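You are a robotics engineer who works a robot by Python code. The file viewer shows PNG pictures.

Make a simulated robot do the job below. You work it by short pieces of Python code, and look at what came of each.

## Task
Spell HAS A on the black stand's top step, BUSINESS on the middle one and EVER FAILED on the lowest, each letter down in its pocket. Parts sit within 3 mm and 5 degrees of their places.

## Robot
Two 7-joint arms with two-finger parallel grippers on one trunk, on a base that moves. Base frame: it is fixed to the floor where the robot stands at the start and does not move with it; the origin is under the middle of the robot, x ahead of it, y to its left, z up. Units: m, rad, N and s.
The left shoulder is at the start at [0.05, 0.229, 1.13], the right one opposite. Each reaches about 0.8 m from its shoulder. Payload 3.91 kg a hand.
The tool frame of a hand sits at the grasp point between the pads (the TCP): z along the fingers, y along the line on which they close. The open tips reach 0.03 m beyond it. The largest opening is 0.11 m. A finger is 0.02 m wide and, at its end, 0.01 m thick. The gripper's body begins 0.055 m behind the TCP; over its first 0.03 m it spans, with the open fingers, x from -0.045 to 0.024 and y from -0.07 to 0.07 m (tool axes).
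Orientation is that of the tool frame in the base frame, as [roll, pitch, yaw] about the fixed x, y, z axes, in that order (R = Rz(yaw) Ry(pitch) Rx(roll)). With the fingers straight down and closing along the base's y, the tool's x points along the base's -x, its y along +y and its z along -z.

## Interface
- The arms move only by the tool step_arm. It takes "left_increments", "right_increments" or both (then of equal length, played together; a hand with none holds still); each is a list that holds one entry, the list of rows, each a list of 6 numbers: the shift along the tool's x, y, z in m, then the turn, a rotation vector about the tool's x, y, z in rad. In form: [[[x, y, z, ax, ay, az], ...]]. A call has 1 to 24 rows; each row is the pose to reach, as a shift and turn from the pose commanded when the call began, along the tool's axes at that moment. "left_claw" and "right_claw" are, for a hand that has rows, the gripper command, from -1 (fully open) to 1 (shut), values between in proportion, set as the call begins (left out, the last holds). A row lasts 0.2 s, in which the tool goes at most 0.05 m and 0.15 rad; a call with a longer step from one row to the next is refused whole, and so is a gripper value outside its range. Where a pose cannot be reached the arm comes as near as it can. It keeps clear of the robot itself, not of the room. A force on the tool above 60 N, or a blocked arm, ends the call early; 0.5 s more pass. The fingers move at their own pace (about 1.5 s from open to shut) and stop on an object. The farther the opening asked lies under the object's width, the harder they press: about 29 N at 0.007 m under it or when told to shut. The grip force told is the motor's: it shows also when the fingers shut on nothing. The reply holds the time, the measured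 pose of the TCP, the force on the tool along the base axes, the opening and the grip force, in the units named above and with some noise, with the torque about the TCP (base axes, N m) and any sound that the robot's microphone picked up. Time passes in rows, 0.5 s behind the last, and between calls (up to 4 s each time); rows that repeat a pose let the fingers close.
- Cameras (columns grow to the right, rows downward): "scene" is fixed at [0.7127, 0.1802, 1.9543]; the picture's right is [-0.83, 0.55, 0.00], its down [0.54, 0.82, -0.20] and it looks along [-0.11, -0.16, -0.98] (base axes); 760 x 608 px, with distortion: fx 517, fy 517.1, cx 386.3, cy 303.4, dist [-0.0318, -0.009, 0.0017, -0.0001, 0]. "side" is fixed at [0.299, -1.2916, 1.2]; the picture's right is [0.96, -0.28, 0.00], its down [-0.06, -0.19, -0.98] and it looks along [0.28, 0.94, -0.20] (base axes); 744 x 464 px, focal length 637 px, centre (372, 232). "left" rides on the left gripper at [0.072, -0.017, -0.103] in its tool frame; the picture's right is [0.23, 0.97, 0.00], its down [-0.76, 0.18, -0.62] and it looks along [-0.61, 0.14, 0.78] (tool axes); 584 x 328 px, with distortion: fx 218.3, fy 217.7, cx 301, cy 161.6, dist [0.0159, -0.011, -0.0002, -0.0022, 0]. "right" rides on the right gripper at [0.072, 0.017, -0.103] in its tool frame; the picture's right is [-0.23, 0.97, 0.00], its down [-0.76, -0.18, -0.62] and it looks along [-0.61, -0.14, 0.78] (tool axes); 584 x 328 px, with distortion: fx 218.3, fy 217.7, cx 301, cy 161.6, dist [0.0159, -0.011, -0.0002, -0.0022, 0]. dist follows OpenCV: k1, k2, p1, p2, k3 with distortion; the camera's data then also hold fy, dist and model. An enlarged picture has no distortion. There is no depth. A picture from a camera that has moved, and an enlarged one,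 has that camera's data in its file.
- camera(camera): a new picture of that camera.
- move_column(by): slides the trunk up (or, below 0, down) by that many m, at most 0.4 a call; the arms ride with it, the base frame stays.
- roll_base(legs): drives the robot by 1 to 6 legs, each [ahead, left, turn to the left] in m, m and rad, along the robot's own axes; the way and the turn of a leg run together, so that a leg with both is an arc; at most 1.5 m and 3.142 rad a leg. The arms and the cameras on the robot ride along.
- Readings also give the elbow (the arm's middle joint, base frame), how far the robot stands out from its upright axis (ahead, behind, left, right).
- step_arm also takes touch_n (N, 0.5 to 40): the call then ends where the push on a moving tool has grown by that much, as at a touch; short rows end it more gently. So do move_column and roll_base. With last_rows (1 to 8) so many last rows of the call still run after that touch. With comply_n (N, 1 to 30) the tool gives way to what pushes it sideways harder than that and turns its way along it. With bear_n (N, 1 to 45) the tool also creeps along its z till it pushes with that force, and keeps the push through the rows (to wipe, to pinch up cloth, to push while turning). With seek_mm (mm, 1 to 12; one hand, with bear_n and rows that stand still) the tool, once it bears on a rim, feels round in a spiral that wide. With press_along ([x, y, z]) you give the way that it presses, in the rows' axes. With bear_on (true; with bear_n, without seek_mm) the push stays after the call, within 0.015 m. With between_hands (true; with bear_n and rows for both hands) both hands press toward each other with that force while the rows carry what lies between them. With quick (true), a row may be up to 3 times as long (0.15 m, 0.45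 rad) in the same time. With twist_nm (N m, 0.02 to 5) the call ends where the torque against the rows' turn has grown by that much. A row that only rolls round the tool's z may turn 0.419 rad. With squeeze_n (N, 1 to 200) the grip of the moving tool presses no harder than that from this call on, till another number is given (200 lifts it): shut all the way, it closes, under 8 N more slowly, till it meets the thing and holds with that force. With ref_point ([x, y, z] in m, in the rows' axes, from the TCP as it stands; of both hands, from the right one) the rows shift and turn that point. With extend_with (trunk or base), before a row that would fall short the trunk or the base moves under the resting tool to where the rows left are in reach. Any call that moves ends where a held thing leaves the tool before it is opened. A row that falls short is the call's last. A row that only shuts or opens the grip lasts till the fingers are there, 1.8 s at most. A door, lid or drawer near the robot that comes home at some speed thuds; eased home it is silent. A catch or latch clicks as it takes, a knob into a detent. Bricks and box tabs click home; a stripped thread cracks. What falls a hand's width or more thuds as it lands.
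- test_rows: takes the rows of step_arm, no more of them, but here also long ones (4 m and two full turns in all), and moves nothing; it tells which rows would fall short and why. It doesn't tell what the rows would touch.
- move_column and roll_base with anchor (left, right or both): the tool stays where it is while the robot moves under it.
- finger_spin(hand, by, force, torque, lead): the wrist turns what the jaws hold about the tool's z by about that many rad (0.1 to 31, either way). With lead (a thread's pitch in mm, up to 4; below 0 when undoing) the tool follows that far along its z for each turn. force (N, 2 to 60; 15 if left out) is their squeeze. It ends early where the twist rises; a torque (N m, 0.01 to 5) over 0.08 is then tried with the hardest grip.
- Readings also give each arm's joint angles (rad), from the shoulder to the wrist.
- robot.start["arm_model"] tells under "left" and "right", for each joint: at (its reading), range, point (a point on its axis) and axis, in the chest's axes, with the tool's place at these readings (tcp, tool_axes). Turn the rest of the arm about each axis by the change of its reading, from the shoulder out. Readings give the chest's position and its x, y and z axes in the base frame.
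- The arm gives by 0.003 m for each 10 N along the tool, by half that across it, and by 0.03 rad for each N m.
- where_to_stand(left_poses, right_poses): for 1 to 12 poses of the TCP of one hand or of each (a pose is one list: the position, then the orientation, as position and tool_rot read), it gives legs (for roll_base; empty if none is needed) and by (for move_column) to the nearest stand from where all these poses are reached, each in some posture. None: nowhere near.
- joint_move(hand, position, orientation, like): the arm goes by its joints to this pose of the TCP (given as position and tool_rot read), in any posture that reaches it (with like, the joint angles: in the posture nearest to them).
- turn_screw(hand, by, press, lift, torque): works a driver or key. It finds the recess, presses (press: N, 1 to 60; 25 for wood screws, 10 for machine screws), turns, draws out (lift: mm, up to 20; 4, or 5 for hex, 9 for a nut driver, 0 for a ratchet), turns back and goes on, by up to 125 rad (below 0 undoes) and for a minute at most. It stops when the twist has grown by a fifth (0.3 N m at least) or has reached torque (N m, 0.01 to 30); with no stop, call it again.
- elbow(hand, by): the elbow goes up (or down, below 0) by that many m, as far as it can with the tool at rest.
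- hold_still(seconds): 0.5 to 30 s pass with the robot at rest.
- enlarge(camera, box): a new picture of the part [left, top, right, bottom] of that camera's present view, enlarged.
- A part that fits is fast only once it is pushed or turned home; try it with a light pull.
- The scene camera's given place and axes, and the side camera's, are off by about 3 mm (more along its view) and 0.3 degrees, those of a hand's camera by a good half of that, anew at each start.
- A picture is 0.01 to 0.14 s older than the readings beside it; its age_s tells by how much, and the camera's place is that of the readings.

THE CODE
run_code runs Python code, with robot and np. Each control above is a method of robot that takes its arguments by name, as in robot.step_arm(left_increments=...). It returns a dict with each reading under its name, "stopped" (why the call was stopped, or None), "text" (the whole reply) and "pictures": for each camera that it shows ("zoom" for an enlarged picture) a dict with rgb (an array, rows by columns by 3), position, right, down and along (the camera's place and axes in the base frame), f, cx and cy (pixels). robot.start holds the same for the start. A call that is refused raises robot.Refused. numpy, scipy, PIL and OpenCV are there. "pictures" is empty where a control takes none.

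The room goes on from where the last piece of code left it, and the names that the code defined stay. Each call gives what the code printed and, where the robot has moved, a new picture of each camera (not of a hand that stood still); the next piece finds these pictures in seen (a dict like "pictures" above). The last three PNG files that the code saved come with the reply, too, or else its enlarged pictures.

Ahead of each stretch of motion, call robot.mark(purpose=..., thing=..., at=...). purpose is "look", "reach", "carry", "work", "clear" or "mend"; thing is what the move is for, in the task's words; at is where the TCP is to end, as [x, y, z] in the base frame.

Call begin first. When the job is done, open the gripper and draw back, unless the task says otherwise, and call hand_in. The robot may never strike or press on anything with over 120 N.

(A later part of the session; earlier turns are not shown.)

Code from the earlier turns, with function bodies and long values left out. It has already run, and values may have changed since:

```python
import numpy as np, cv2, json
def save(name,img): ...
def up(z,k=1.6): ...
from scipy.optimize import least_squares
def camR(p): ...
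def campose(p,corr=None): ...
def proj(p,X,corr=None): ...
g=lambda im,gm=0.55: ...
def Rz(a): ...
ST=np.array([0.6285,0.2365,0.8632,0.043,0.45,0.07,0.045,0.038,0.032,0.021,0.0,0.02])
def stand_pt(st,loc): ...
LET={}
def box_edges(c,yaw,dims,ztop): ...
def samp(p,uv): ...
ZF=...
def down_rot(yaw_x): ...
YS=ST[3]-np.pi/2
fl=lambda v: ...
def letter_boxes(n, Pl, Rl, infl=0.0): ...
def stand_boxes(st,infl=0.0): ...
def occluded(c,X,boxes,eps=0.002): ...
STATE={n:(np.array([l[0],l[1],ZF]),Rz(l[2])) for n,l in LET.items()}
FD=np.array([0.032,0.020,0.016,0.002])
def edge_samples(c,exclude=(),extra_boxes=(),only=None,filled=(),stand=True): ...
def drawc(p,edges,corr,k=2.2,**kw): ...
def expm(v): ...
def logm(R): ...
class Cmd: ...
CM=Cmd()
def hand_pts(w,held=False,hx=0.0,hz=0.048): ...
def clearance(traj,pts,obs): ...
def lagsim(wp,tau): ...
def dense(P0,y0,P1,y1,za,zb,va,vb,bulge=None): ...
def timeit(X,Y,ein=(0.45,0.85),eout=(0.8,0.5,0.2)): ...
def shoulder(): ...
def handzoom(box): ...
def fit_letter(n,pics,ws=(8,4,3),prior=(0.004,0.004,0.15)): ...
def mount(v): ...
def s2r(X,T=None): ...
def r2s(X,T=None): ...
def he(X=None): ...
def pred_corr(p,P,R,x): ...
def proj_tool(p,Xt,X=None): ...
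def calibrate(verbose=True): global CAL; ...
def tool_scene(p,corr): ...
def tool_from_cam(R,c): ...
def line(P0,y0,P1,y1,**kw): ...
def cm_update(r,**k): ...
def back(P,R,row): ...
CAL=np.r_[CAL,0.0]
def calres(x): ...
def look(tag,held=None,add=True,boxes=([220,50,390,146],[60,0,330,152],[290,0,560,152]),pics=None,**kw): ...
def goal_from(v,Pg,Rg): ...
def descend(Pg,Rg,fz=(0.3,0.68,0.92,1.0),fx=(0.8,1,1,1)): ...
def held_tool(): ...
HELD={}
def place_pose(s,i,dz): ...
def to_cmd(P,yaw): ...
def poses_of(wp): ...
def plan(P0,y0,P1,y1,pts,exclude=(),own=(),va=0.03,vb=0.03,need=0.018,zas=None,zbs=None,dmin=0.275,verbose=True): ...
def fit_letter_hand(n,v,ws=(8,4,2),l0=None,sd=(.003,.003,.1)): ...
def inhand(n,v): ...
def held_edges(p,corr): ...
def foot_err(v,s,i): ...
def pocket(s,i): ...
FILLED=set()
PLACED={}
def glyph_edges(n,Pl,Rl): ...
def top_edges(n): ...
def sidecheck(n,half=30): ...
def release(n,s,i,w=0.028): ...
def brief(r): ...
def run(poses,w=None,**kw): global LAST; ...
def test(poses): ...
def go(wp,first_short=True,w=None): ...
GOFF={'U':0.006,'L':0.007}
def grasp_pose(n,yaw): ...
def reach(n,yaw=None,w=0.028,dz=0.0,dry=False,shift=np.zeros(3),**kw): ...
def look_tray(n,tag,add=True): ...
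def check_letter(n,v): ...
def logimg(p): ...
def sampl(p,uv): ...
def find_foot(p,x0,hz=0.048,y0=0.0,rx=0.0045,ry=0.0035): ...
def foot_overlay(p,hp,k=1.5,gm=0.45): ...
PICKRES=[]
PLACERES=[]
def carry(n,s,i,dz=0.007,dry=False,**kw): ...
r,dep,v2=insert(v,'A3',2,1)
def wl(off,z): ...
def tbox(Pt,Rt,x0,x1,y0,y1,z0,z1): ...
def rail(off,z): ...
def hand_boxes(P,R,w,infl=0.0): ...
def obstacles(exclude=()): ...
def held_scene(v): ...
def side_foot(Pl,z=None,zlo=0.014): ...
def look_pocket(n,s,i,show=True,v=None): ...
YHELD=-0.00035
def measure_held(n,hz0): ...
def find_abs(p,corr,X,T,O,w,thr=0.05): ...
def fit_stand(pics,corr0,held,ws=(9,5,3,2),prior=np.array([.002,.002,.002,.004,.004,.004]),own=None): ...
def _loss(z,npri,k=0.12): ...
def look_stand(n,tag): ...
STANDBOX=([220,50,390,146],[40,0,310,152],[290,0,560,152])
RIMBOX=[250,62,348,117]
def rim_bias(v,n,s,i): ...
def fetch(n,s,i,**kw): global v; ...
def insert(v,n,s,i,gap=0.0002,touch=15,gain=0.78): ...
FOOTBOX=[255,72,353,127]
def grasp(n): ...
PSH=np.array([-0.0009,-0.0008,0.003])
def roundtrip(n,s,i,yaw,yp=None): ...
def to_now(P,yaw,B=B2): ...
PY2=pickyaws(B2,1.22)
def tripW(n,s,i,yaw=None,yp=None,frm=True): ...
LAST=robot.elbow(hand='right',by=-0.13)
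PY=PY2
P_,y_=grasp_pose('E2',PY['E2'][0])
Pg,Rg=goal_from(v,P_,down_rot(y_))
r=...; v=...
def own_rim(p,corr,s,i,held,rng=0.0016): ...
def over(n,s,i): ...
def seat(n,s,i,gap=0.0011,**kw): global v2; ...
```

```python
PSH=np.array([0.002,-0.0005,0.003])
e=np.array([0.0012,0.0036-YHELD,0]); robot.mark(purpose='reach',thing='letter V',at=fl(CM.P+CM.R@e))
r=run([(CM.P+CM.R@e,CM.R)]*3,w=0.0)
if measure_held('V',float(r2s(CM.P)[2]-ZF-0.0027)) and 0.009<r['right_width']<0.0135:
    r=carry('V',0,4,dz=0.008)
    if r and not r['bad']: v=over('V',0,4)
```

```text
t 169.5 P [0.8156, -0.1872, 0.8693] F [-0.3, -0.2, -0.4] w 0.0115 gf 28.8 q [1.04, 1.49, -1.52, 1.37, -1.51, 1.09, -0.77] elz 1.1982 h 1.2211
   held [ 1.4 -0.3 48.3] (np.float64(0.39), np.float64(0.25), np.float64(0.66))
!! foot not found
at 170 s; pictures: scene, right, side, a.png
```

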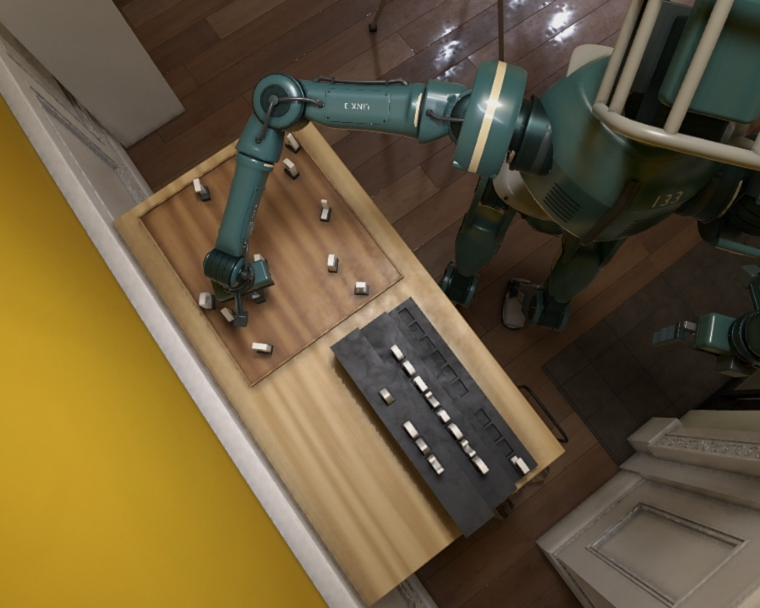

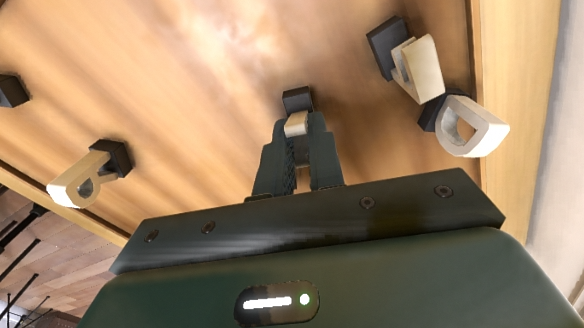

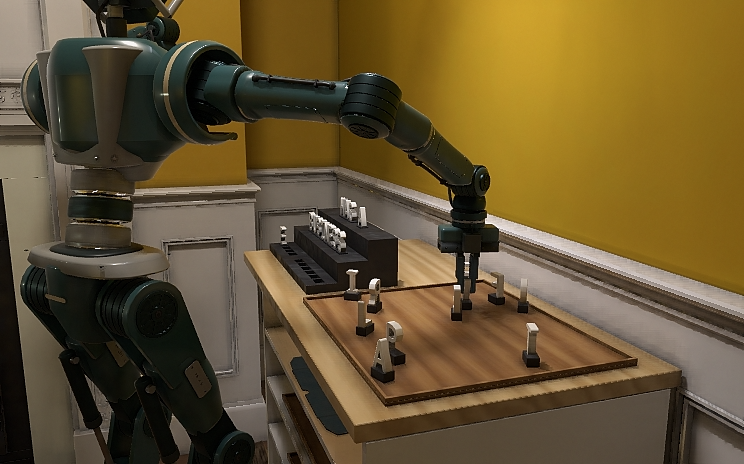

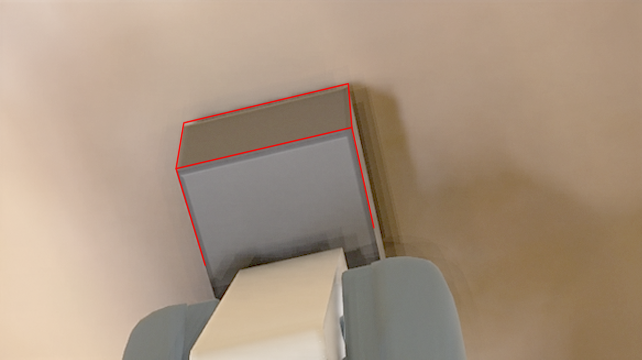

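```python
p=HELD['pic']; hz0=0.0483; xs=np.arange(0.014,0.0245,0.00025)
C=np.mean([samp(p,proj_tool(p,np.c_[xs,np.full_like(xs,y),np.full_like(xs,hz0)])) for y in np.linspace(-.005,.005,11)],0)
Rh,th=he()
for x,c in zip(xs,C): print(round(x*1e3,2),'top->',round((x-0.016)*1e3,2),'bot->',round((th[0]+(x-th[0])*(hz0+0.014-th[2])/(hz0-th[2])-0.016)*1e3,2),c.round())
save('a.png',g(up(p,2.2),0.45))
```

```text
14.0 top-> -2.0 bot-> -7.5 [66. 62. 61.]
14.25 top-> -1.75 bot-> -7.23 [66. 63. 62.]
14.5 top-> -1.5 bot-> -6.95 [66. 63. 63.]
14.75 top-> -1.25 bot-> -6.68 [67. 64. 63.]
15.0 top-> -1.0 bot-> -6.41 [68. 64. 63.]
15.25 top-> -0.75 bot-> -6.13 [68. 65. 64.]
15.5 top-> -0.5 bot-> -5.86 [68. 64. 64.]
15.75 top-> -0.25 bot-> -5.59 [68. 65. 64.]
16.0 top-> 0.0 bot-> -5.32 [69. 65. 65.]
16.25 top-> 0.25 bot-> -5.04 [70. 67. 67.]
16.5 top-> 0.5 bot-> -4.77 [70. 67. 67.]
16.75 top-> 0.75 bot-> -4.5 [49. 46. 47.]
17.0 top-> 1.0 bot-> -4.23 [44. 41. 41.]
17.25 top-> 1.25 bot-> -3.95 [49. 42. 39.]
17.5 top-> 1.5 bot-> -3.68 [49. 38. 28.]
17.75 top-> 1.75 bot-> -3.41 [51. 38. 25.]
18.0 top-> 2.0 bot-> -3.13 [51. 38. 25.]
18.25 top-> 2.25 bot-> -2.86 [51. 38. 25.]
18.5 top-> 2.5 bot-> -2.59 [51. 38. 25.]
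18.75 top-> 2.75 bot-> -2.32 [51. 38. 25.]
19.0 top-> 3.0 bot-> -2.04 [50. 38. 25.]
19.25 top-> 3.25 bot-> -1.77 [50. 38. 24.]
19.5 top-> 3.5 bot-> -1.5 [51. 37. 24.]
19.75 top-> 3.75 bot-> -1.23 [50. 37. 24.]
20.0 top-> 4.0 bot-> -0.95 [50. 37. 24.]
20.25 top-> 4.25 bot-> -0.68 [50. 37. 24.]
20.5 top-> 4.5 bot-> -0.41 [50. 37. 24.]
20.75 top-> 4.75 bot-> -0.13 [49. 36. 24.]
21.0 top-> 5.0 bot-> 0.14 [49. 36. 23.]
21.25 top-> 5.25 bot-> 0.41 [48. 35. 23.]
21.5 top-> 5.5 bot-> 0.68 [47. 34. 21.]
21.75 top-> 5.75 bot-> 0.96 [56. 41. 27.]
22.0 top-> 6.0 bot-> 1.23 [52. 39. 28.]
22.25 top-> 6.25 bot-> 1.5 [62. 49. 39.]
22.5 top-> 6.5 bot-> 1.78 [84. 68. 55.]
22.75 top-> 6.75 bot-> 2.05 [97. 78. 64.]
23.0 top-> 7.0 bot-> 2.32 [103.  83.  67.]
23.25 top-> 7.25 bot-> 2.59 [108.  86.  70.]
23.5 top-> 7.5 bot-> 2.87 [110.  88.  71.]
23.75 top-> 7.75 bot-> 3.14 [113.  90.  72.]
24.0 top-> 8.0 bot-> 3.41 [118.  92.  73.]
24.25 top-> 8.25 bot-> 3.68 [122.  95.  75.]
at 170 s; pictures: a.png
```

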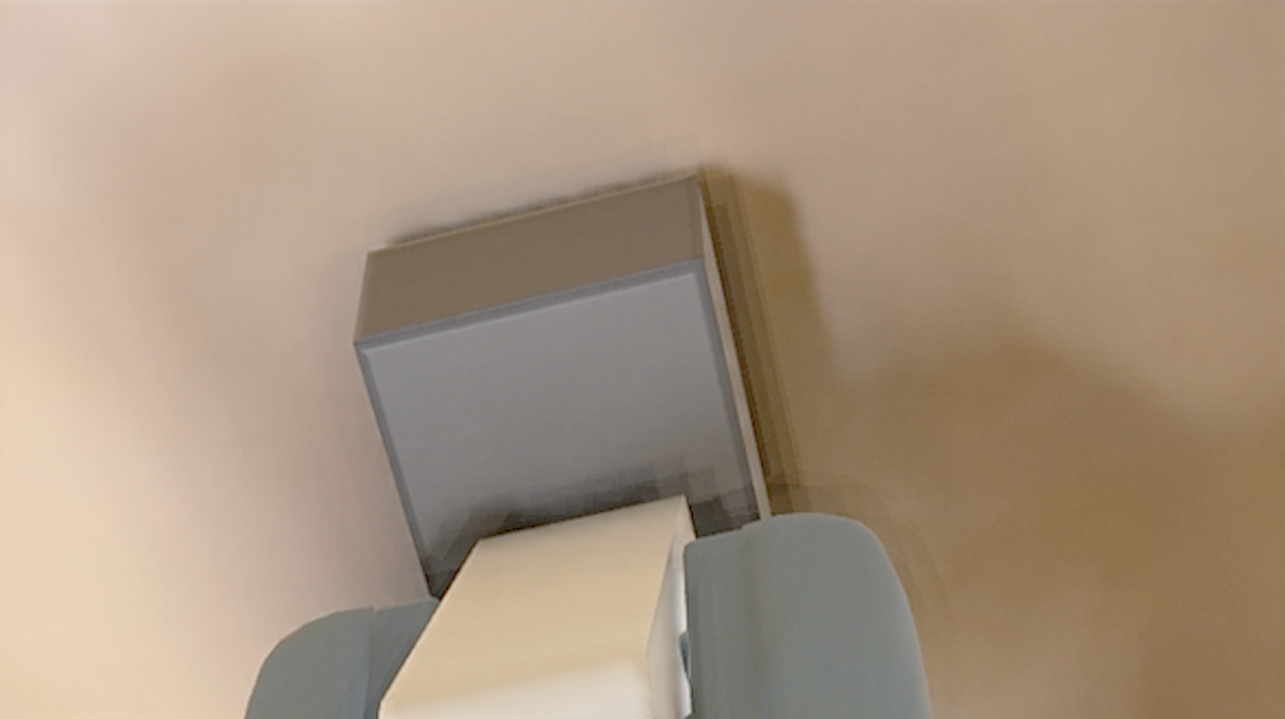

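```python
def measure_held(n,hz0):
    p=handzoom(FOOTBOX); hp,q=find_foot(p,-GOFF.get(n,0),hz0,y0=YHELD,ry=0.002); print('   held',np.round(hp*1e3,1),np.array(q))
    HELD['img']=foot_overlay(p,hp,k=1.1); HELD['pic']=p
    if q[0]<0.2 or q[2]<0.15: save('a.png',HELD['img']); print('!! foot not found'); return False
    hp[1]=YHELD; Rh,th=he(); HELD.update(n=n,pc=Rh@(hp-th),Rc=Rh@np.diag([-1.,1,-1])); return True
def grasp(n):
    x0=-GOFF.get(n,0); p=handzoom(FOOTBOX); hz0=float(r2s(CM.P)[2]-ZF-0.0027); hp,q=find_foot(p,x0,hz0,rx=0.006,ry=0.0055)
    print('   before closing',np.round(hp*1e3,1),np.array(q))
    if q[0]<0.2 or q[2]<0.15: save('a.png',foot_overlay(p,hp)); print('!! foot not found'); return False
    e=np.array([hp[0]-x0,hp[1]-YHELD,0]); PICKRES.append((n,CM.P.copy(),CM.R@e)); print('   pick residual',np.round(CM.R@e*1e3,1))
    robot.mark(purpose='reach',thing='letter '+n[0],at=fl(CM.P))
    if abs(e[1])>0.0015 or abs(e[0])>0.003: r=run([(CM.P+CM.R@e,CM.R)]*3,w=0.0)
    else: r=run([(CM.P,CM.R)],w=0.0)
    if not(0.009<r['right_width']<0.0135) or r['bad']: print('!! odd grip'); return False
    return measure_held(n,hz0)
if measure_held('V',0.0483):
    r=carry('V',0,4,dz=0.008)
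    if r and not r['bad']: v=over('V',0,4)
```

```text
held [ 1.4 -0.3 48.3] [0.4  0.25 0.67]
plan rows 21 za 1.036 zb 1.042 bulge [0. 0.] slack 0.0007 {'A2': 18.7, 'E2': 8.1, 'step1': 17.8, 'step0': 8.6}
   every row is in reach
t 174.0 P [0.5499, 0.3871, 0.8905] F [-0.4, -1.0, -0.7] w 0.0114 gf 29.3 q [1.29, 0.03, -1.59, 1.03, -1.8, 1.41, 0.11] elz 1.1299 h 1.2186
   fit n [15, 4, 15, 0, 2, 6] med 0.23 sd [0.8 1.  1.8 3.7 3.5 3.4]
   vision-cmd mm [-2.3  1.7  1.2] mrad [0.3 2.5 0.1]
   rim {'+v': (0.05, 0.45, 14), '+u': (0.55, 0.36, 59)}
   rim {'+v': (-0.25, 0.45, 14), '+u': (-0.15, 0.36, 60)}
   side: dz -1.8 du 0.1 (0.53, -0.29)
   foot error u,v mm [-2.1   0.13] bottom above step 8.0 yaw deg 0.0 tilt mrad [ 2.5 -0.3]
   foot-cmd [-3.2  1.3  1.2] hp [ 0.8 -0.3 50.1]
at 174 s; pictures: scene, right, side, a.png
```

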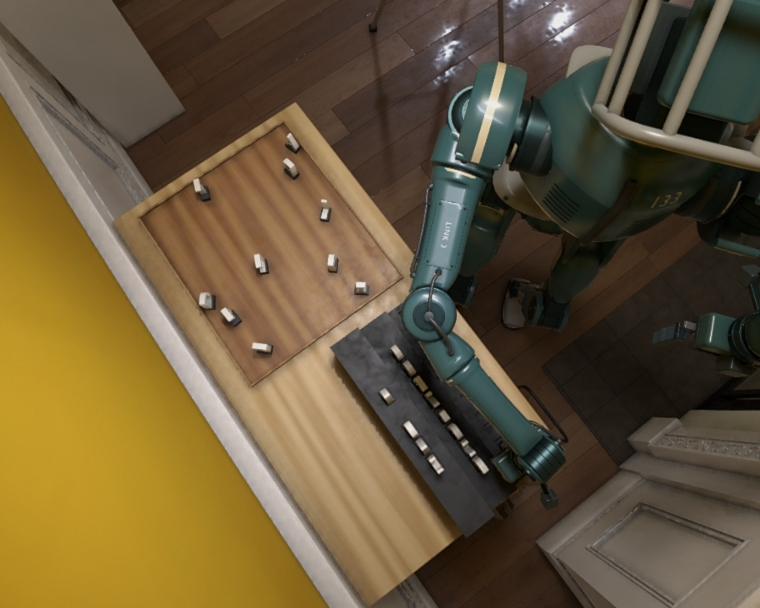

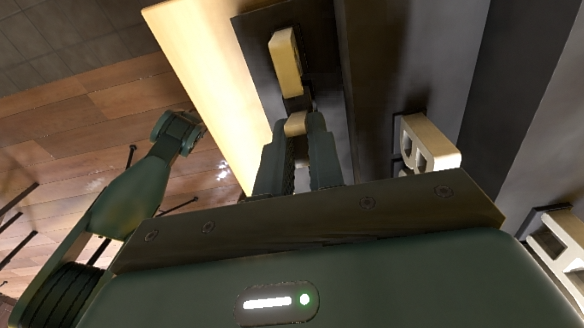

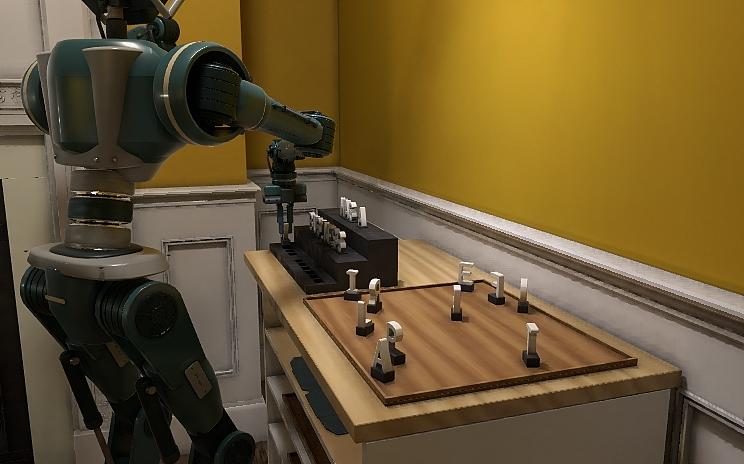

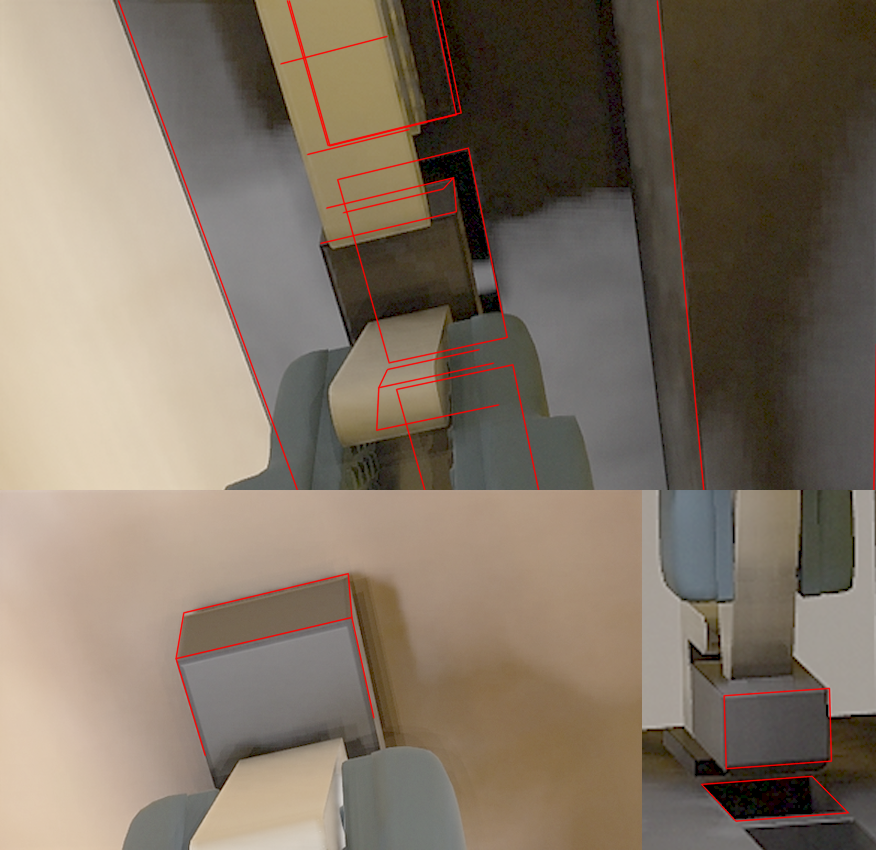

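```python
def find_edges(p,corr,X,T,O,K,w):
    R,c=campose(p,corr); ok=((X-c)@R[2])>0.03
    q=proj(p,X,corr); t=proj(p,X+T*1e-4,corr)-q; t/=np.linalg.norm(t,axis=1)[:,None]; n=np.c_[t[:,1],-t[:,0]]
    n*=np.sign(((proj(p,X+O*1e-4,corr)-q)*n).sum(1))[:,None]
    Hh,Ww=p['rgb'].shape[:2]; m=w+4
    ok&=(q[:,0]>m)&(q[:,0]<Ww-m)&(q[:,1]>m)&(q[:,1]<Hh-m); idx=np.where(ok)[0]
    if not len(idx): return idx,np.zeros((0,2)),np.zeros((0,2))
    ts=np.arange(-w-3,w+3.01,0.25)
    C=sum(samp(p,q[idx,None]+ts[None,:,None]*n[idx,None]+e*t[idx,None]) for e in(-1,0,1))/3
    gr=np.gradient(np.sqrt(C[...,0]),axis=1)*4; I=[];M=[]
    for a,i in enumerate(idx):
        k=12+np.argmax(gr[a,12:-12])
        if k<=12 or k>=len(ts)-13: continue
        ci,co=C[a,k-10],C[a,k+10]
        if K[i]==1:
            if gr[a,k]<0.25 or co[0]>1.3*co[2]+5: continue
        elif gr[a,k]<0.4 or (co[0]<1.25*co[2] and not(K[i]==2 and co[0]>130)) or ci[0]-ci[2]>25: continue
        ww=np.clip(gr[a,k-6:k+7]-0.4*gr[a,k],0,None); I.append(i);M.append(q[i]+(ww*ts[k-6:k+7]).sum()/ww.sum()*n[i])
    I=np.array(I,int); return I,np.array(M).reshape(-1,2),n[I]
def fit_stand(pics,corr0,held,ws=(9,5,3,2)):
    corr=np.array(corr0,float); Rs=Rz(ST[3]); R0=camR(pics[0])
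    pri=lambda x:np.r_[R0.T@(x-corr0)[:3]/[.002,.002,.0005],(x-corr0)[3:]/0.004]
    for w in ws:
        R,c=campose(pics[0],corr); Pt,Rt=tool_from_cam(R,c); eb=hand_boxes(Pt,Rt,LAST['right_width'],0.0015)+letter_boxes(held[0],Pt+Rt@held[1],Rz(YS),0.0012)
        X,T,O,K,G=edge_samples(c,extra_boxes=eb,exclude=(held[0],),only=[],filled=FILLED)
        bx=eb+stand_boxes(ST,-0.0003)+sum([letter_boxes(m,*STATE[m],0.0015) for m in PLACED],[])
        X2=np.array([stand_pt(ST,[(s-1.5)*ST[5],vv,(s-1)*ST[6]]) for s in(1,2) for vv in np.arange(-0.215,0.216,0.004) if c[0]<stand_pt(ST,[(s-1.5)*ST[5],vv,0])[0]-0.004]).reshape(-1,3)
        X2=X2[~occluded(c,X2,bx)] if len(X2) else X2; T2=np.tile(Rs[:,1],(len(X2),1)); ob=[]
        for p in pics:
            sc_=max(1,p['f']/600); I,M,N=find_edges(p,corr,X,T,O,K,w*sc_); ob.append((p,X[I],M,N,np.where(K[I]==1,1.0,1.5)))
            if len(X2): I,M,N=find_abs(p,corr,X2,T2,T2,min(w,6)*sc_); ob.append((p,X2[I],M,N,np.full(len(I),0.7)))
        def rs(x): return np.concatenate([((proj(p,Xo,x)-M)*N).sum(1)*W/(0.7*max(1,p['f']/600)) for p,Xo,M,N,W in ob if len(Xo)])
        o=least_squares(lambda x:np.r_[rs(x),pri(x)],corr,x_scale=0.001,loss=lambda z:_loss(z,6),f_scale=max(1,w/2)); corr=o.x
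    print('   fit n',[len(b[1]) for b in ob],'med',np.median(np.abs(o.fun)).round(2))
    return corr,np.linalg.inv(o.jac.T@o.jac)
def look_stand(n,tag):
    pics=[handzoom(b) for b in STANDBOX[:3]]; c0=pred_corr(pics[0],CM.P,CM.R,CAL)
    m=np.mean([x[1] for x in PLACERES[-3:]],0)*0.8; m[2]=-0.0016 if tag=='over' else 0.0005; c0[:3]+=camR(pics[0])@m
    corr,cov=fit_stand(pics,c0,(n,*held_tool()))
    v=dict(pics=pics,corr=corr,cov=cov,read=LAST,tag=tag,cmd=(CM.P.copy(),CM.R.copy())); Pt,Rt=v['tool']=tool_scene(pics[0],corr)
    print('   vision-cmd mm',np.round((Pt-r2s(CM.P))*1e3,1),'mrad',np.round(logm(expm(CAL[3:6])@Rt@CM.R.T)*1e3,1)); return v
PLACERES.pop(); measure_held_hp=np.array([0.0014,YHELD,0.0483]); Rh,th=he(); HELD['pc']=Rh@(measure_held_hp-th)
v=over('V',0,4)
if v['rim_ok'] and seat('V',0,4): fetch('E4',0,3,shift=PSH)
```

```text
fit n [20, 15, 15, 0, 8, 31] med 0.27
   vision-cmd mm [-2.9  1.  -1.1] mrad [-0.9  2.9 -0.2]
   rim {'+v': (0.1, 0.47, 14), '+u': (-0.0, 0.36, 58)}
   rim {'+v': (-0.3, 0.47, 14), '+u': (-0.2, 0.36, 59)}
   side: dz 0.7 du 0.0 (0.5, -0.28)
   foot error u,v mm [-2.16  0.23] bottom above step 8.1 yaw deg -0.01 tilt mrad [2.9 0.9]
   foot-cmd [-3.2  0.5 -1.1] hp [ 1.6 -0.3 47.6]
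   foot error u,v mm [-2.16  0.23] bottom above step 8.1 yaw deg -0.01 tilt mrad [2.9 0.9]
t 175.4 P [0.5509, 0.3864, 0.8726] F [1.0, -2.7, 7.5] w 0.0114 gf 28.0 q [1.26, 0.01, -1.6, 0.98, -1.81, 1.38, 0.08] elz 1.1253 h 1.2181
   fit n [13, 13, 14, 0, 0, 18] med 0.14
   vision-cmd mm [-2.8  0.5  0.4] mrad [ 0.1 -0.1 -0.3]
   foot error u,v mm [-0.07 -0.02] bottom above step -12.0 yaw deg -0.02 tilt mrad [-0.1 -0.1]
t 176.8 P [0.5512, 0.3866, 0.8727] F [-0.3, -0.9, 0.0] w 0.0285 gf 0.0 q [1.27, 0.01, -1.6, 0.98, -1.81, 1.38, 0.08] elz 1.1253 h 1.2189
plan rows 19 za 1.012 zb 1.011 bulge [0. 0.] slack 0.0018 {'U': 19.3, 'E2': 16.0, 'V': 4.7, 'B': 10.5, 'step1': 5.3, 'E4': 6.4}
   every row is in reach
t 181.0 P [0.8673, -0.0776, 0.8678] F [0.1, 0.1, 0.1] w 0.0285 gf 0.0 q [1.16, 1.15, -1.51, 1.11, -1.58, 1.22, -1.77] elz 1.162 h 1.2203
   before closing [ 0.9  1.3 48.3] [0.56 0.25 0.68]
   pick residual [0.4 1.9 0. ]
t 181.7 P [0.8679, -0.0737, 0.8678] F [-1.4, -0.6, 0.6] w 0.0115 gf 28.8 q [1.16, 1.15, -1.51, 1.11, -1.58, 1.22, -1.77] elz 1.1634 h 1.2203
   held [-0.9 -0.1 48.3] [ 0.57 -0.    0.67]
plan rows 19 za 1.051 zb 1.041 bulge [0. 0.] slack 0.0022 {'V': 7.8, 'step1': 16.9, 'step0': 7.6}
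   every row is in reach
t 185.9 P [0.552, 0.351, 0.8911] F [0.5, -0.4, -0.2] w 0.0114 gf 28.8 q [1.29, 0.17, -1.59, 1.25, -1.81, 1.42, 0.19] elz 1.1296 h 1.2189
   fit n [18, 15, 17, 0, 7, 32] med 0.3
   vision-cmd mm [-3.4  0.9 -1.5] mrad [0.3 3.5 1.5]
   rim {'+v': (0.1, 0.41, 12), '+u': (-0.8, 0.29, 50)}
   rim {'+v': (-0.3, 0.39, 12), '+u': (-0.15, 0.29, 51)}
   side: dz 1.2 du -1.1 (0.71, 0.09)
   foot error u,v mm [-1.2  0.8] bottom above step 7.3 yaw deg 0.08 tilt mrad [ 3.5 -0.3]
   foot-cmd [-3.   0.5 -1.5] hp [-0.5 -0.3 47.1]
at 186 s; pictures: scene, right, side, b.png, a.png
```

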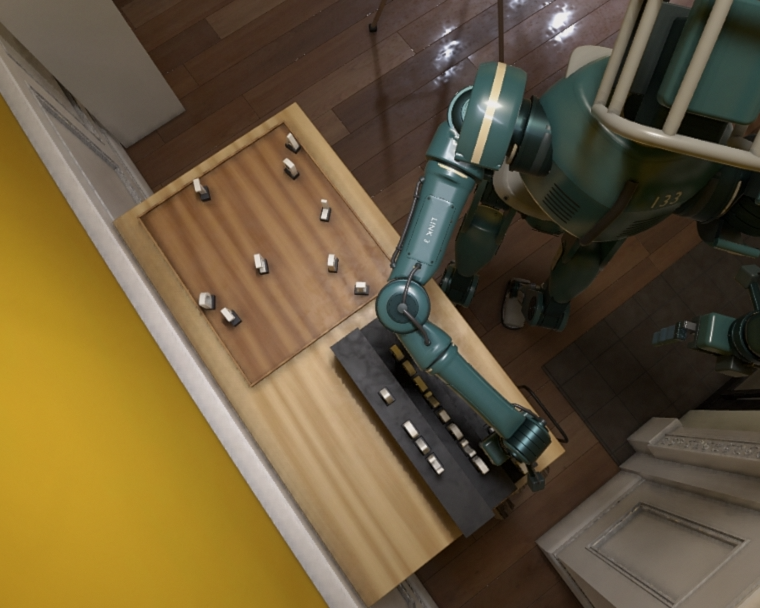

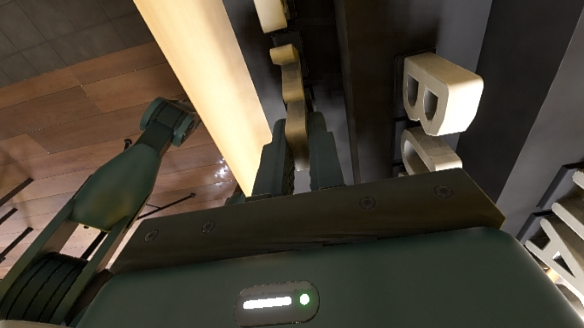

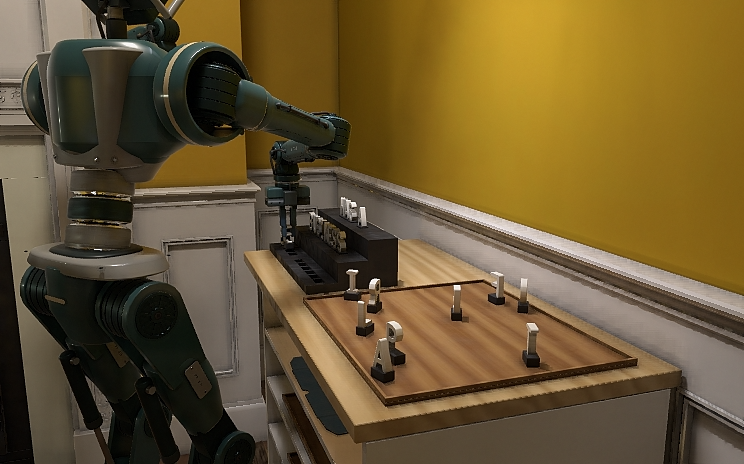

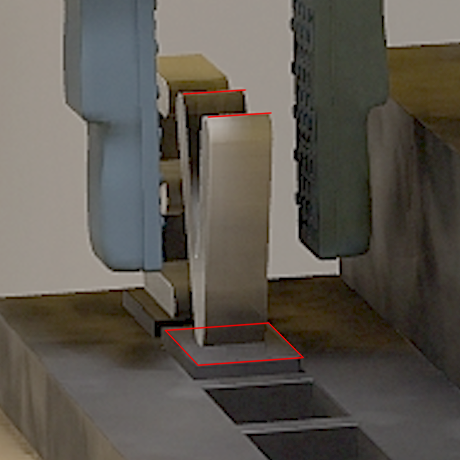

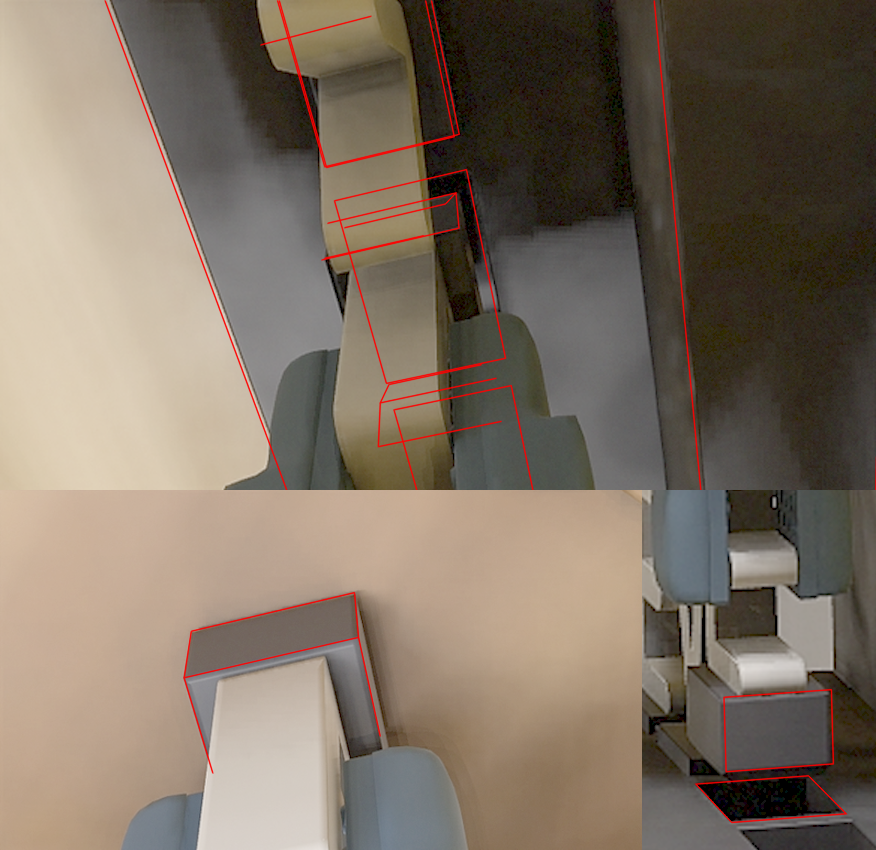

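```python
def over(n,s,i,redo=False):
    if redo: PLACERES.pop()
    v=look_stand(n,'over'); pr=handzoom(RIMBOX); Rs=Rz(ST[3])
    for it in range(2):
        o=own_rim(pr,v['corr'],s,i,(n,*held_tool()),rng=0.003 if it==0 else 0.001); ok=lambda k:k in o and o[k][1]>0.15 and o[k][2]>=5
        b=np.array([0,o['+v'][0]+(0.3 if o['+v'][2]<30 else 0.17) if ok('+v') else 0,0])*1e-3
        print('   rim',o); v['corr']=v['corr']-np.r_[camR(pr)@Rs@b,0,0,0]
    v['tool']=tool_scene(pr,v['corr']); v['rim_ok']=ok('+v')
    return look_pocket(n,s,i,v=v)
v=over('E4',0,3,redo=True)
if v['rim_ok'] and seat('E4',0,3,gap=0.0018): fetch('R',0,2,shift=PSH)
```

```text
fit n [17, 15, 17, 0, 7, 32] med 0.3
   vision-cmd mm [-3.4  0.9 -1.5] mrad [0.3 3.3 1.5]
   rim {'+v': (0.1, 0.43, 12), '+u': (-0.8, 0.3, 50)}
   rim {'+v': (-0.3, 0.43, 12), '+u': (-0.8, 0.3, 51)}
   side: dz -0.1 du -0.4 (0.71, 0.09)
   foot error u,v mm [-1.82  0.78] bottom above step 7.2 yaw deg 0.08 tilt mrad [ 3.3 -0.3]
   foot-cmd [-3.6  0.5 -1.5] hp [-0.5 -0.3 47.2]
   foot error u,v mm [-1.82  0.78] bottom above step 7.2 yaw deg 0.08 tilt mrad [ 3.3 -0.3]
t 187.2 P [0.5536, 0.3502, 0.8701] F [-1.8, -0.2, 4.3] w 0.0114 gf 29.3 q [1.26, 0.16, -1.61, 1.21, -1.83, 1.38, 0.17] elz 1.1231 h 1.2189
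   fit n [13, 13, 16, 0, 0, 19] med 0.2
   vision-cmd mm [-2.6  0.4  0.7] mrad [-0.3  1.7  1.1]
   foot error u,v mm [0.53 0.05] bottom above step -10.9 yaw deg 0.06 tilt mrad [1.7 0.3]
t 188.2 P [0.5536, 0.3501, 0.8701] F [-0.1, -0.2, 0.8] w 0.0275 gf 0.0 q [1.26, 0.16, -1.61, 1.21, -1.83, 1.38, 0.17] elz 1.1231 h 1.2188
plan rows 16 za 0.968 zb 0.966 bulge [0.01 0.  ] slack 0.0022 {'U': 10.6, 'V': 13.7, 'B': 10.6, 'E4': 4.1, 'step1': 5.3, 'R': 6.0}
   every row is in reach
t 191.8 P [0.6408, -0.1529, 0.867] F [0.9, -0.7, 0.2] w 0.0275 gf 0.0 q [1.09, 1.76, -1.76, 2.13, -1.88, 0.96, 0.24] elz 1.2356 h 1.2188
   before closing [-2.  -0.9 48.3] [0.44 0.   0.49]
   pick residual [-1.6 -1.3 -0. ]
t 192.6 P [0.6408, -0.153, 0.8671] F [0.4, -0.6, 0.1] w 0.0117 gf 29.7 q [1.09, 1.77, -1.76, 2.13, -1.88, 0.96, 0.24] elz 1.2356 h 1.2187
   held [-1.6 -0.1 48.3] [0.46 0.03 0.46]
plan rows 16 za 1.006 zb 0.996 bulge [0.01 0.  ] slack 0.0023 {'E4': 8.0, 'step1': 16.0, 'step0': 7.5}
   every row is in reach
t 196.3 P [0.5561, 0.3116, 0.891] F [-0.1, -0.4, -1.0] w 0.0117 gf 28.8 q [1.25, 0.3, -1.56, 1.43, -1.86, 1.44, 0.23] elz 1.1229 h 1.2189
   fit n [12, 15, 17, 0, 0, 33] med 0.39
   vision-cmd mm [-2.1  0.4 -1.8] mrad [ 0.7  4.8 -0.1]
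   rim {'+v': (-1.1, 0.42, 16)}
   rim {'+v': (-0.3, 0.42, 16)}
   side: dz 2.1 du -0.8 (0.7, 0.09)
   foot error u,v mm [0.3  1.56] bottom above step 7.8 yaw deg -0.01 tilt mrad [ 4.8 -0.7]
   foot-cmd [-2.5  1.2 -1.8] hp [-0.8 -0.3 46.2]
at 196 s; pictures: scene, right, side, b.png, a.png
```

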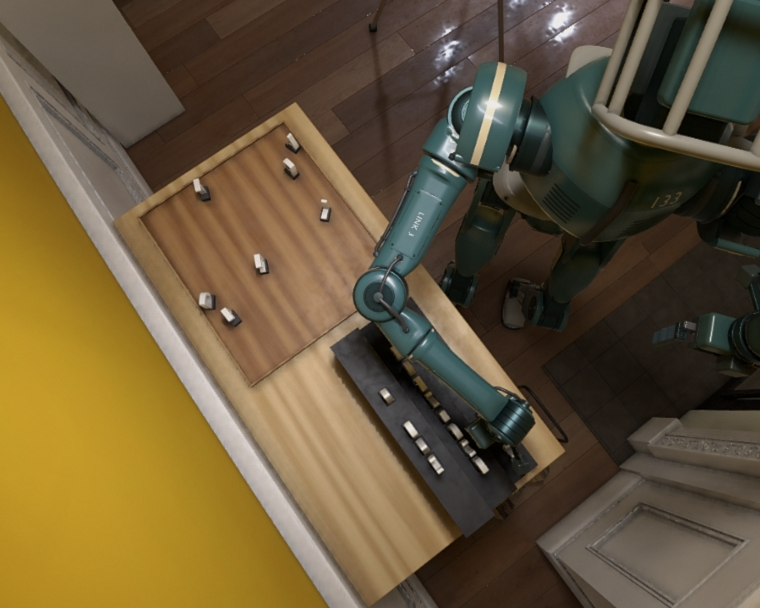

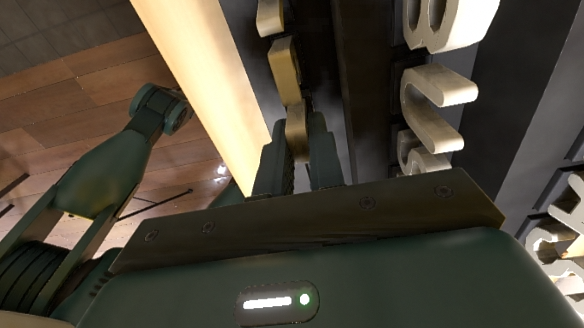

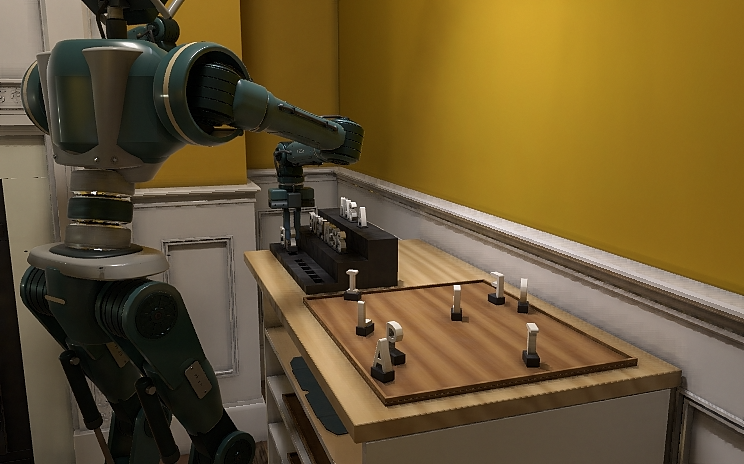

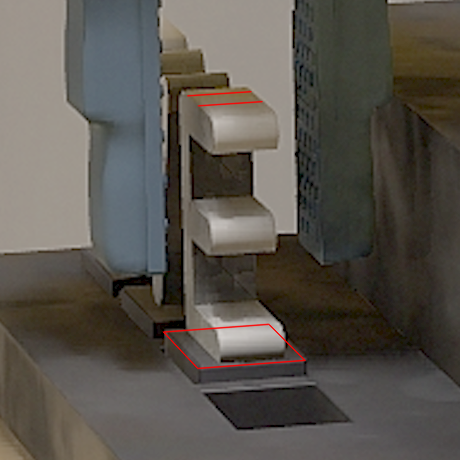

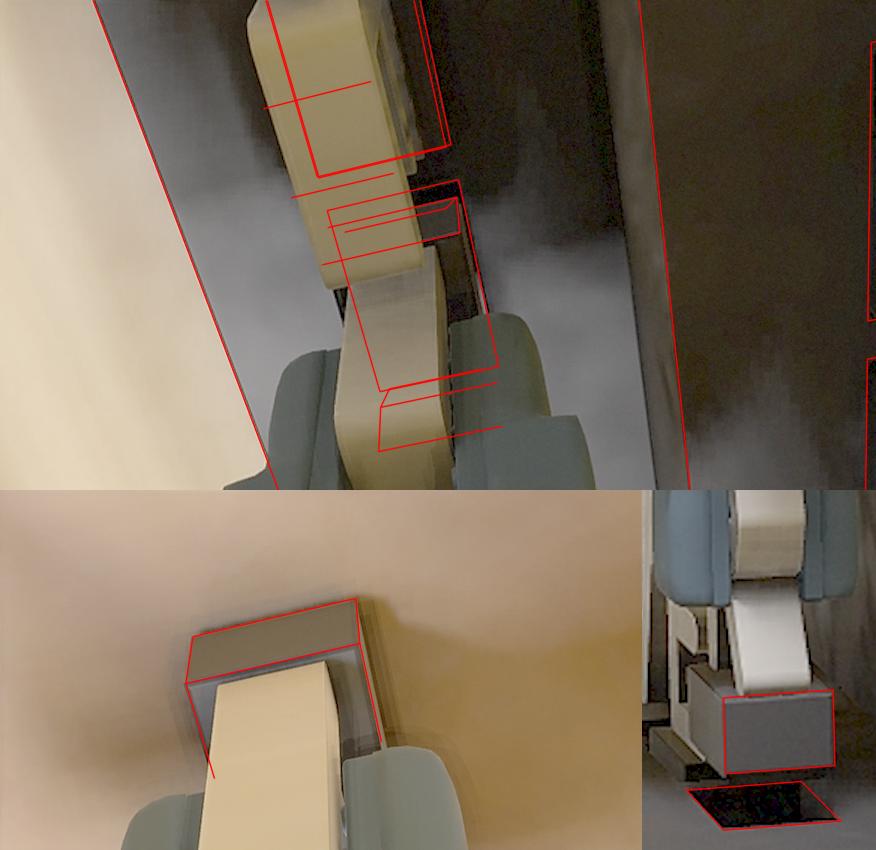

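```python
if v['rim_ok'] and seat('R',0,2,gap=0.0015):
    fetch('F',0,0,shift=PSH)
```

```text
foot error u,v mm [0.3  1.56] bottom above step 7.8 yaw deg -0.01 tilt mrad [ 4.8 -0.7]
t 197.7 P [0.5543, 0.3111, 0.8716] F [0.3, -1.0, 5.9] w 0.0117 gf 29.3 q [1.22, 0.29, -1.58, 1.4, -1.88, 1.41, 0.23] elz 1.1178 h 1.219
   fit n [12, 13, 17, 0, 0, 19] med 0.09
   vision-cmd mm [-2.7 -0.2  0.6] mrad [-0.8  0.3 -0.2]
   foot error u,v mm [-0.28 -1.14] bottom above step -11.3 yaw deg -0.01 tilt mrad [0.3 0.8]
t 198.7 P [0.5543, 0.3112, 0.8716] F [0.5, -0.5, 0.5] w 0.0277 gf 0.1 q [1.22, 0.29, -1.58, 1.4, -1.88, 1.41, 0.23] elz 1.1178 h 1.2189
plan rows 27 za 1.041 zb 0.966 bulge [0. 0.] slack 0.0023 {'U': 9.8, 'S4': 9.8, 'R': 5.0, 'E4': 14.1, 'step0': 19.3, 'step1': 4.8, 'F': 6.1}
   every row is in reach
   cut 24 4
t 203.9 P [0.8837, -0.1633, 0.9376] F [-0.9, 0.8, 0.3] w 0.0277 gf 0.0 q [1.14, 1.32, -1.31, 1.1, -1.58, 1.38, 1.9] elz 1.187 h 1.2211
t 205.2 P [0.8912, -0.1719, 0.8673] F [-0.8, 0.6, 0.6] w 0.0277 gf 0.0 q [1.01, 1.22, -1.34, 0.91, -1.53, 1.23, 1.81] elz 1.157 h 1.2211
   before closing [-0.2  0.6 48.3] [ 0.64 -0.28  0.48]
   pick residual [-1.  0.  0.]
t 205.9 P [0.8912, -0.1721, 0.8673] F [-1.1, 0.1, -0.2] w 0.0118 gf 28.8 q [1.01, 1.22, -1.33, 0.91, -1.53, 1.23, 1.82] elz 1.157 h 1.2211
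   held [-0.4 -0.5 48.3] [ 0.67 -0.3   0.48]
plan rows 27 za 0.991 zb 1.011 bulge [0. 0.] slack 0.0022 {'step1': 16.2, 'step0': 7.7}
   every row is in reach
   cut 3 24
t 207.1 P [0.8844, -0.1649, 0.9468] F [0.2, -0.1, 0.1] w 0.0118 gf 29.5 q [1.14, 1.34, -1.29, 1.11, -1.6, 1.41, 1.85] elz 1.1874 h 1.2211
t 212.3 P [0.5572, 0.2334, 0.8906] F [0.2, -0.6, -0.3] w 0.0118 gf 29.0 q [1.2, 0.55, -1.54, 1.75, -1.92, 1.46, 0.3] elz 1.1204 h 1.2195
   fit n [20, 15, 17, 0, 9, 22] med 0.3
   vision-cmd mm [-4.1  0.3 -1.5] mrad [-0.2  1.9  2.4]
   rim {'+v': (-1.7, 0.45, 48), '+u': (0.35, 0.28, 54)}
   rim {'+v': (-0.15, 0.45, 48), '+u': (0.35, 0.29, 50)}
   side: dz 1.8 du -0.9 (0.55, -0.44)
   foot error u,v mm [-1.77  1.84] bottom above step 8.0 yaw deg 0.14 tilt mrad [1.9 0.2]
   foot-cmd [-4.3  1.8 -1.5] hp [ 0.3 -0.3 46.5]
at 212 s; pictures: scene, right, side, b.png, a.png
```

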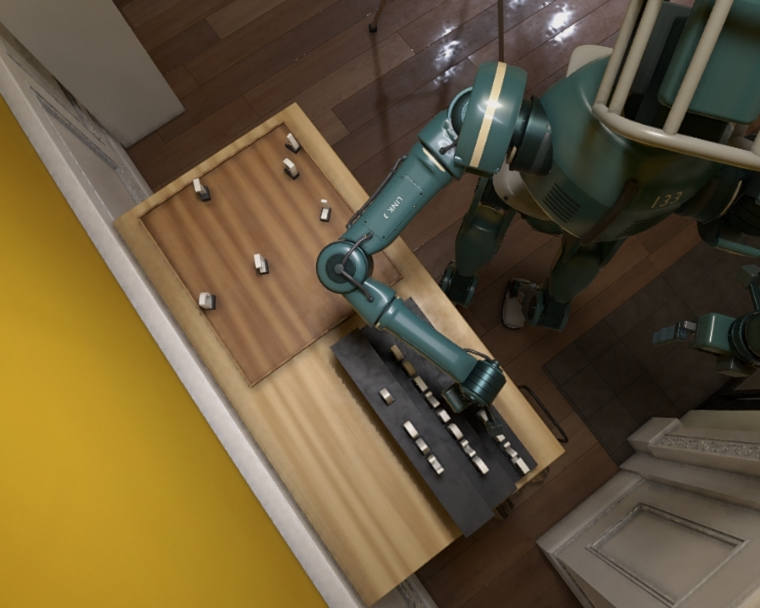

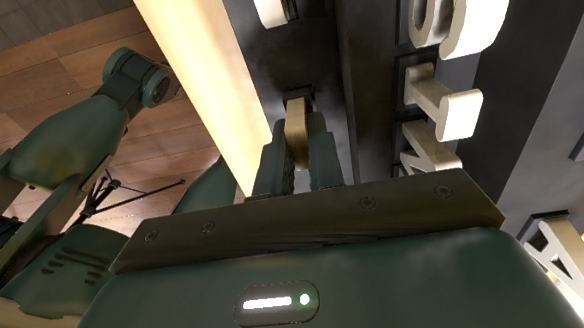

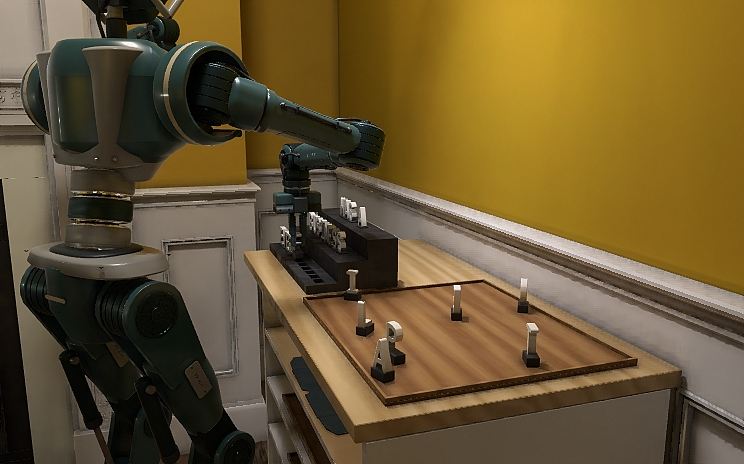

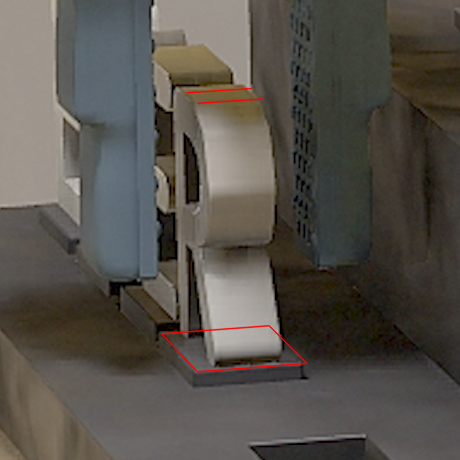

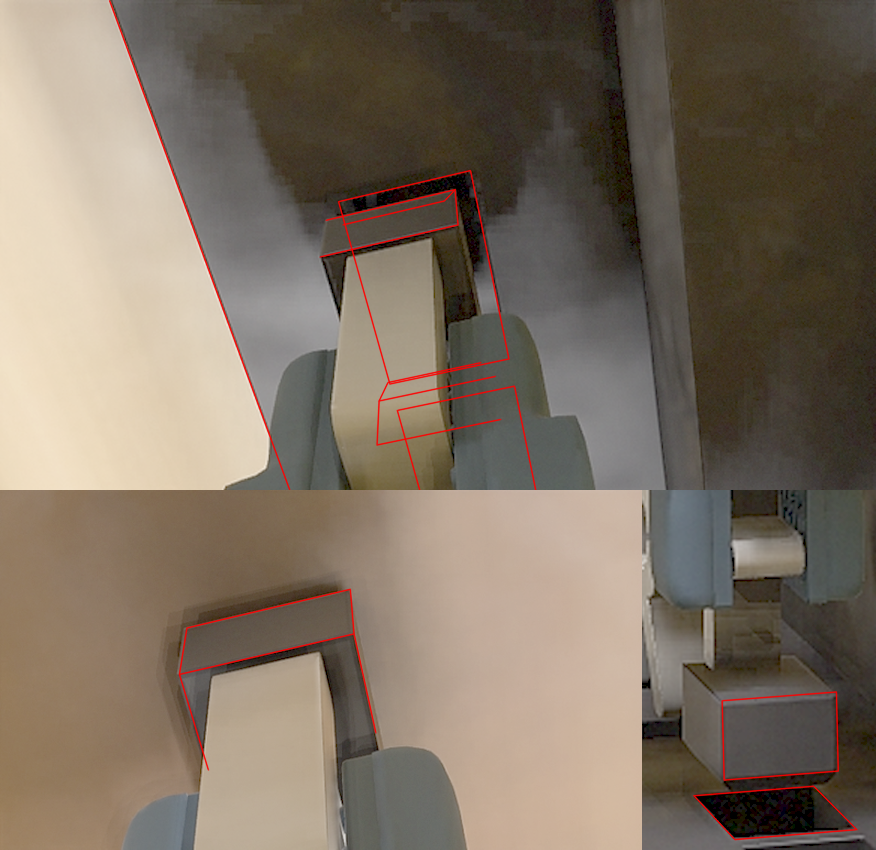

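```python
import inspect
ok = v['rim_ok'] and seat('F',0,0,gap=0.0015)
print(ok)
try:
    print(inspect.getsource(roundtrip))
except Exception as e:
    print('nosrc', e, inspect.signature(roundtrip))
print(PY)
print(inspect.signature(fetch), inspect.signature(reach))
```

```text
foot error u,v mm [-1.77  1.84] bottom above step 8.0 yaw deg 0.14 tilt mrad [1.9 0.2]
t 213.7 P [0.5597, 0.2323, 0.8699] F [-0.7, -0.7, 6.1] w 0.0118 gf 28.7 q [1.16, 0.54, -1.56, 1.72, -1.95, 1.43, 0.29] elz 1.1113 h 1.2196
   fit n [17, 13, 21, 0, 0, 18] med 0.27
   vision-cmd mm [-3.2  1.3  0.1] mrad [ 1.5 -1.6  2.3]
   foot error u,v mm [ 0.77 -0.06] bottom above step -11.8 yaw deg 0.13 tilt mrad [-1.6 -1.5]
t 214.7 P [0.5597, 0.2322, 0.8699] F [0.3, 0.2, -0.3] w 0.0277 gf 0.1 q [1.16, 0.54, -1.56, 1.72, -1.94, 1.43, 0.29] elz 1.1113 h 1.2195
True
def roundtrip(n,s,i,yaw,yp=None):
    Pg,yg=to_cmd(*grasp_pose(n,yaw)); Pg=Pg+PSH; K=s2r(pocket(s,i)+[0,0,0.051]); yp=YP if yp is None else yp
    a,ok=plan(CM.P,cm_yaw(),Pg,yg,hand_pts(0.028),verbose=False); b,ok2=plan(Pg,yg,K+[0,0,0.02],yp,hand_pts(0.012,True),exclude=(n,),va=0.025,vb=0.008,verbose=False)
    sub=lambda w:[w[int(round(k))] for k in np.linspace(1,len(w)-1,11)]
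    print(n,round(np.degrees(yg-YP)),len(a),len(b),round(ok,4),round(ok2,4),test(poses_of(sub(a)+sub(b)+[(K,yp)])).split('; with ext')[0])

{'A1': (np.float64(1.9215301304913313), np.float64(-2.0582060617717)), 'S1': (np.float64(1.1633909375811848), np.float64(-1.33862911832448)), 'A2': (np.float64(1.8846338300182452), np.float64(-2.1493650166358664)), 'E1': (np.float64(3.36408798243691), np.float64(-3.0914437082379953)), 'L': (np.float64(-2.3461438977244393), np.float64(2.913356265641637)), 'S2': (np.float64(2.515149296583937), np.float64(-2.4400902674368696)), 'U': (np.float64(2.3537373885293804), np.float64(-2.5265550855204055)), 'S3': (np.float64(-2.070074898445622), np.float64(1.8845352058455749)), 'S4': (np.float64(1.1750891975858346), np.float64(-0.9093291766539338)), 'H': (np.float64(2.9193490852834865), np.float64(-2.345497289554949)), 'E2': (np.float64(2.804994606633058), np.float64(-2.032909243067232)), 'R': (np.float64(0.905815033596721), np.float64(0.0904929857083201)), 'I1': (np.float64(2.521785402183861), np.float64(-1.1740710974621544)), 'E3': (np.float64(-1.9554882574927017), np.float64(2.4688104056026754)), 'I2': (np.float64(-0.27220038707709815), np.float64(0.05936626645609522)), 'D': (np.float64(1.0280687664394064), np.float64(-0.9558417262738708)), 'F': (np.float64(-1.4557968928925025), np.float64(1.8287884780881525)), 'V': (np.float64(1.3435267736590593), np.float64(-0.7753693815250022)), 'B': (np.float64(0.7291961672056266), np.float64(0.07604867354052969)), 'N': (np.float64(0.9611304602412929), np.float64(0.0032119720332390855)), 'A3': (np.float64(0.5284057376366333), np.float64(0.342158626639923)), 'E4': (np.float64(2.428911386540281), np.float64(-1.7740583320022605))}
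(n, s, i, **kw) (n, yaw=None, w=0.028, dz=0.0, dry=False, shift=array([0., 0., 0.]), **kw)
at 215 s; pictures: scene, right, side, b.png
```

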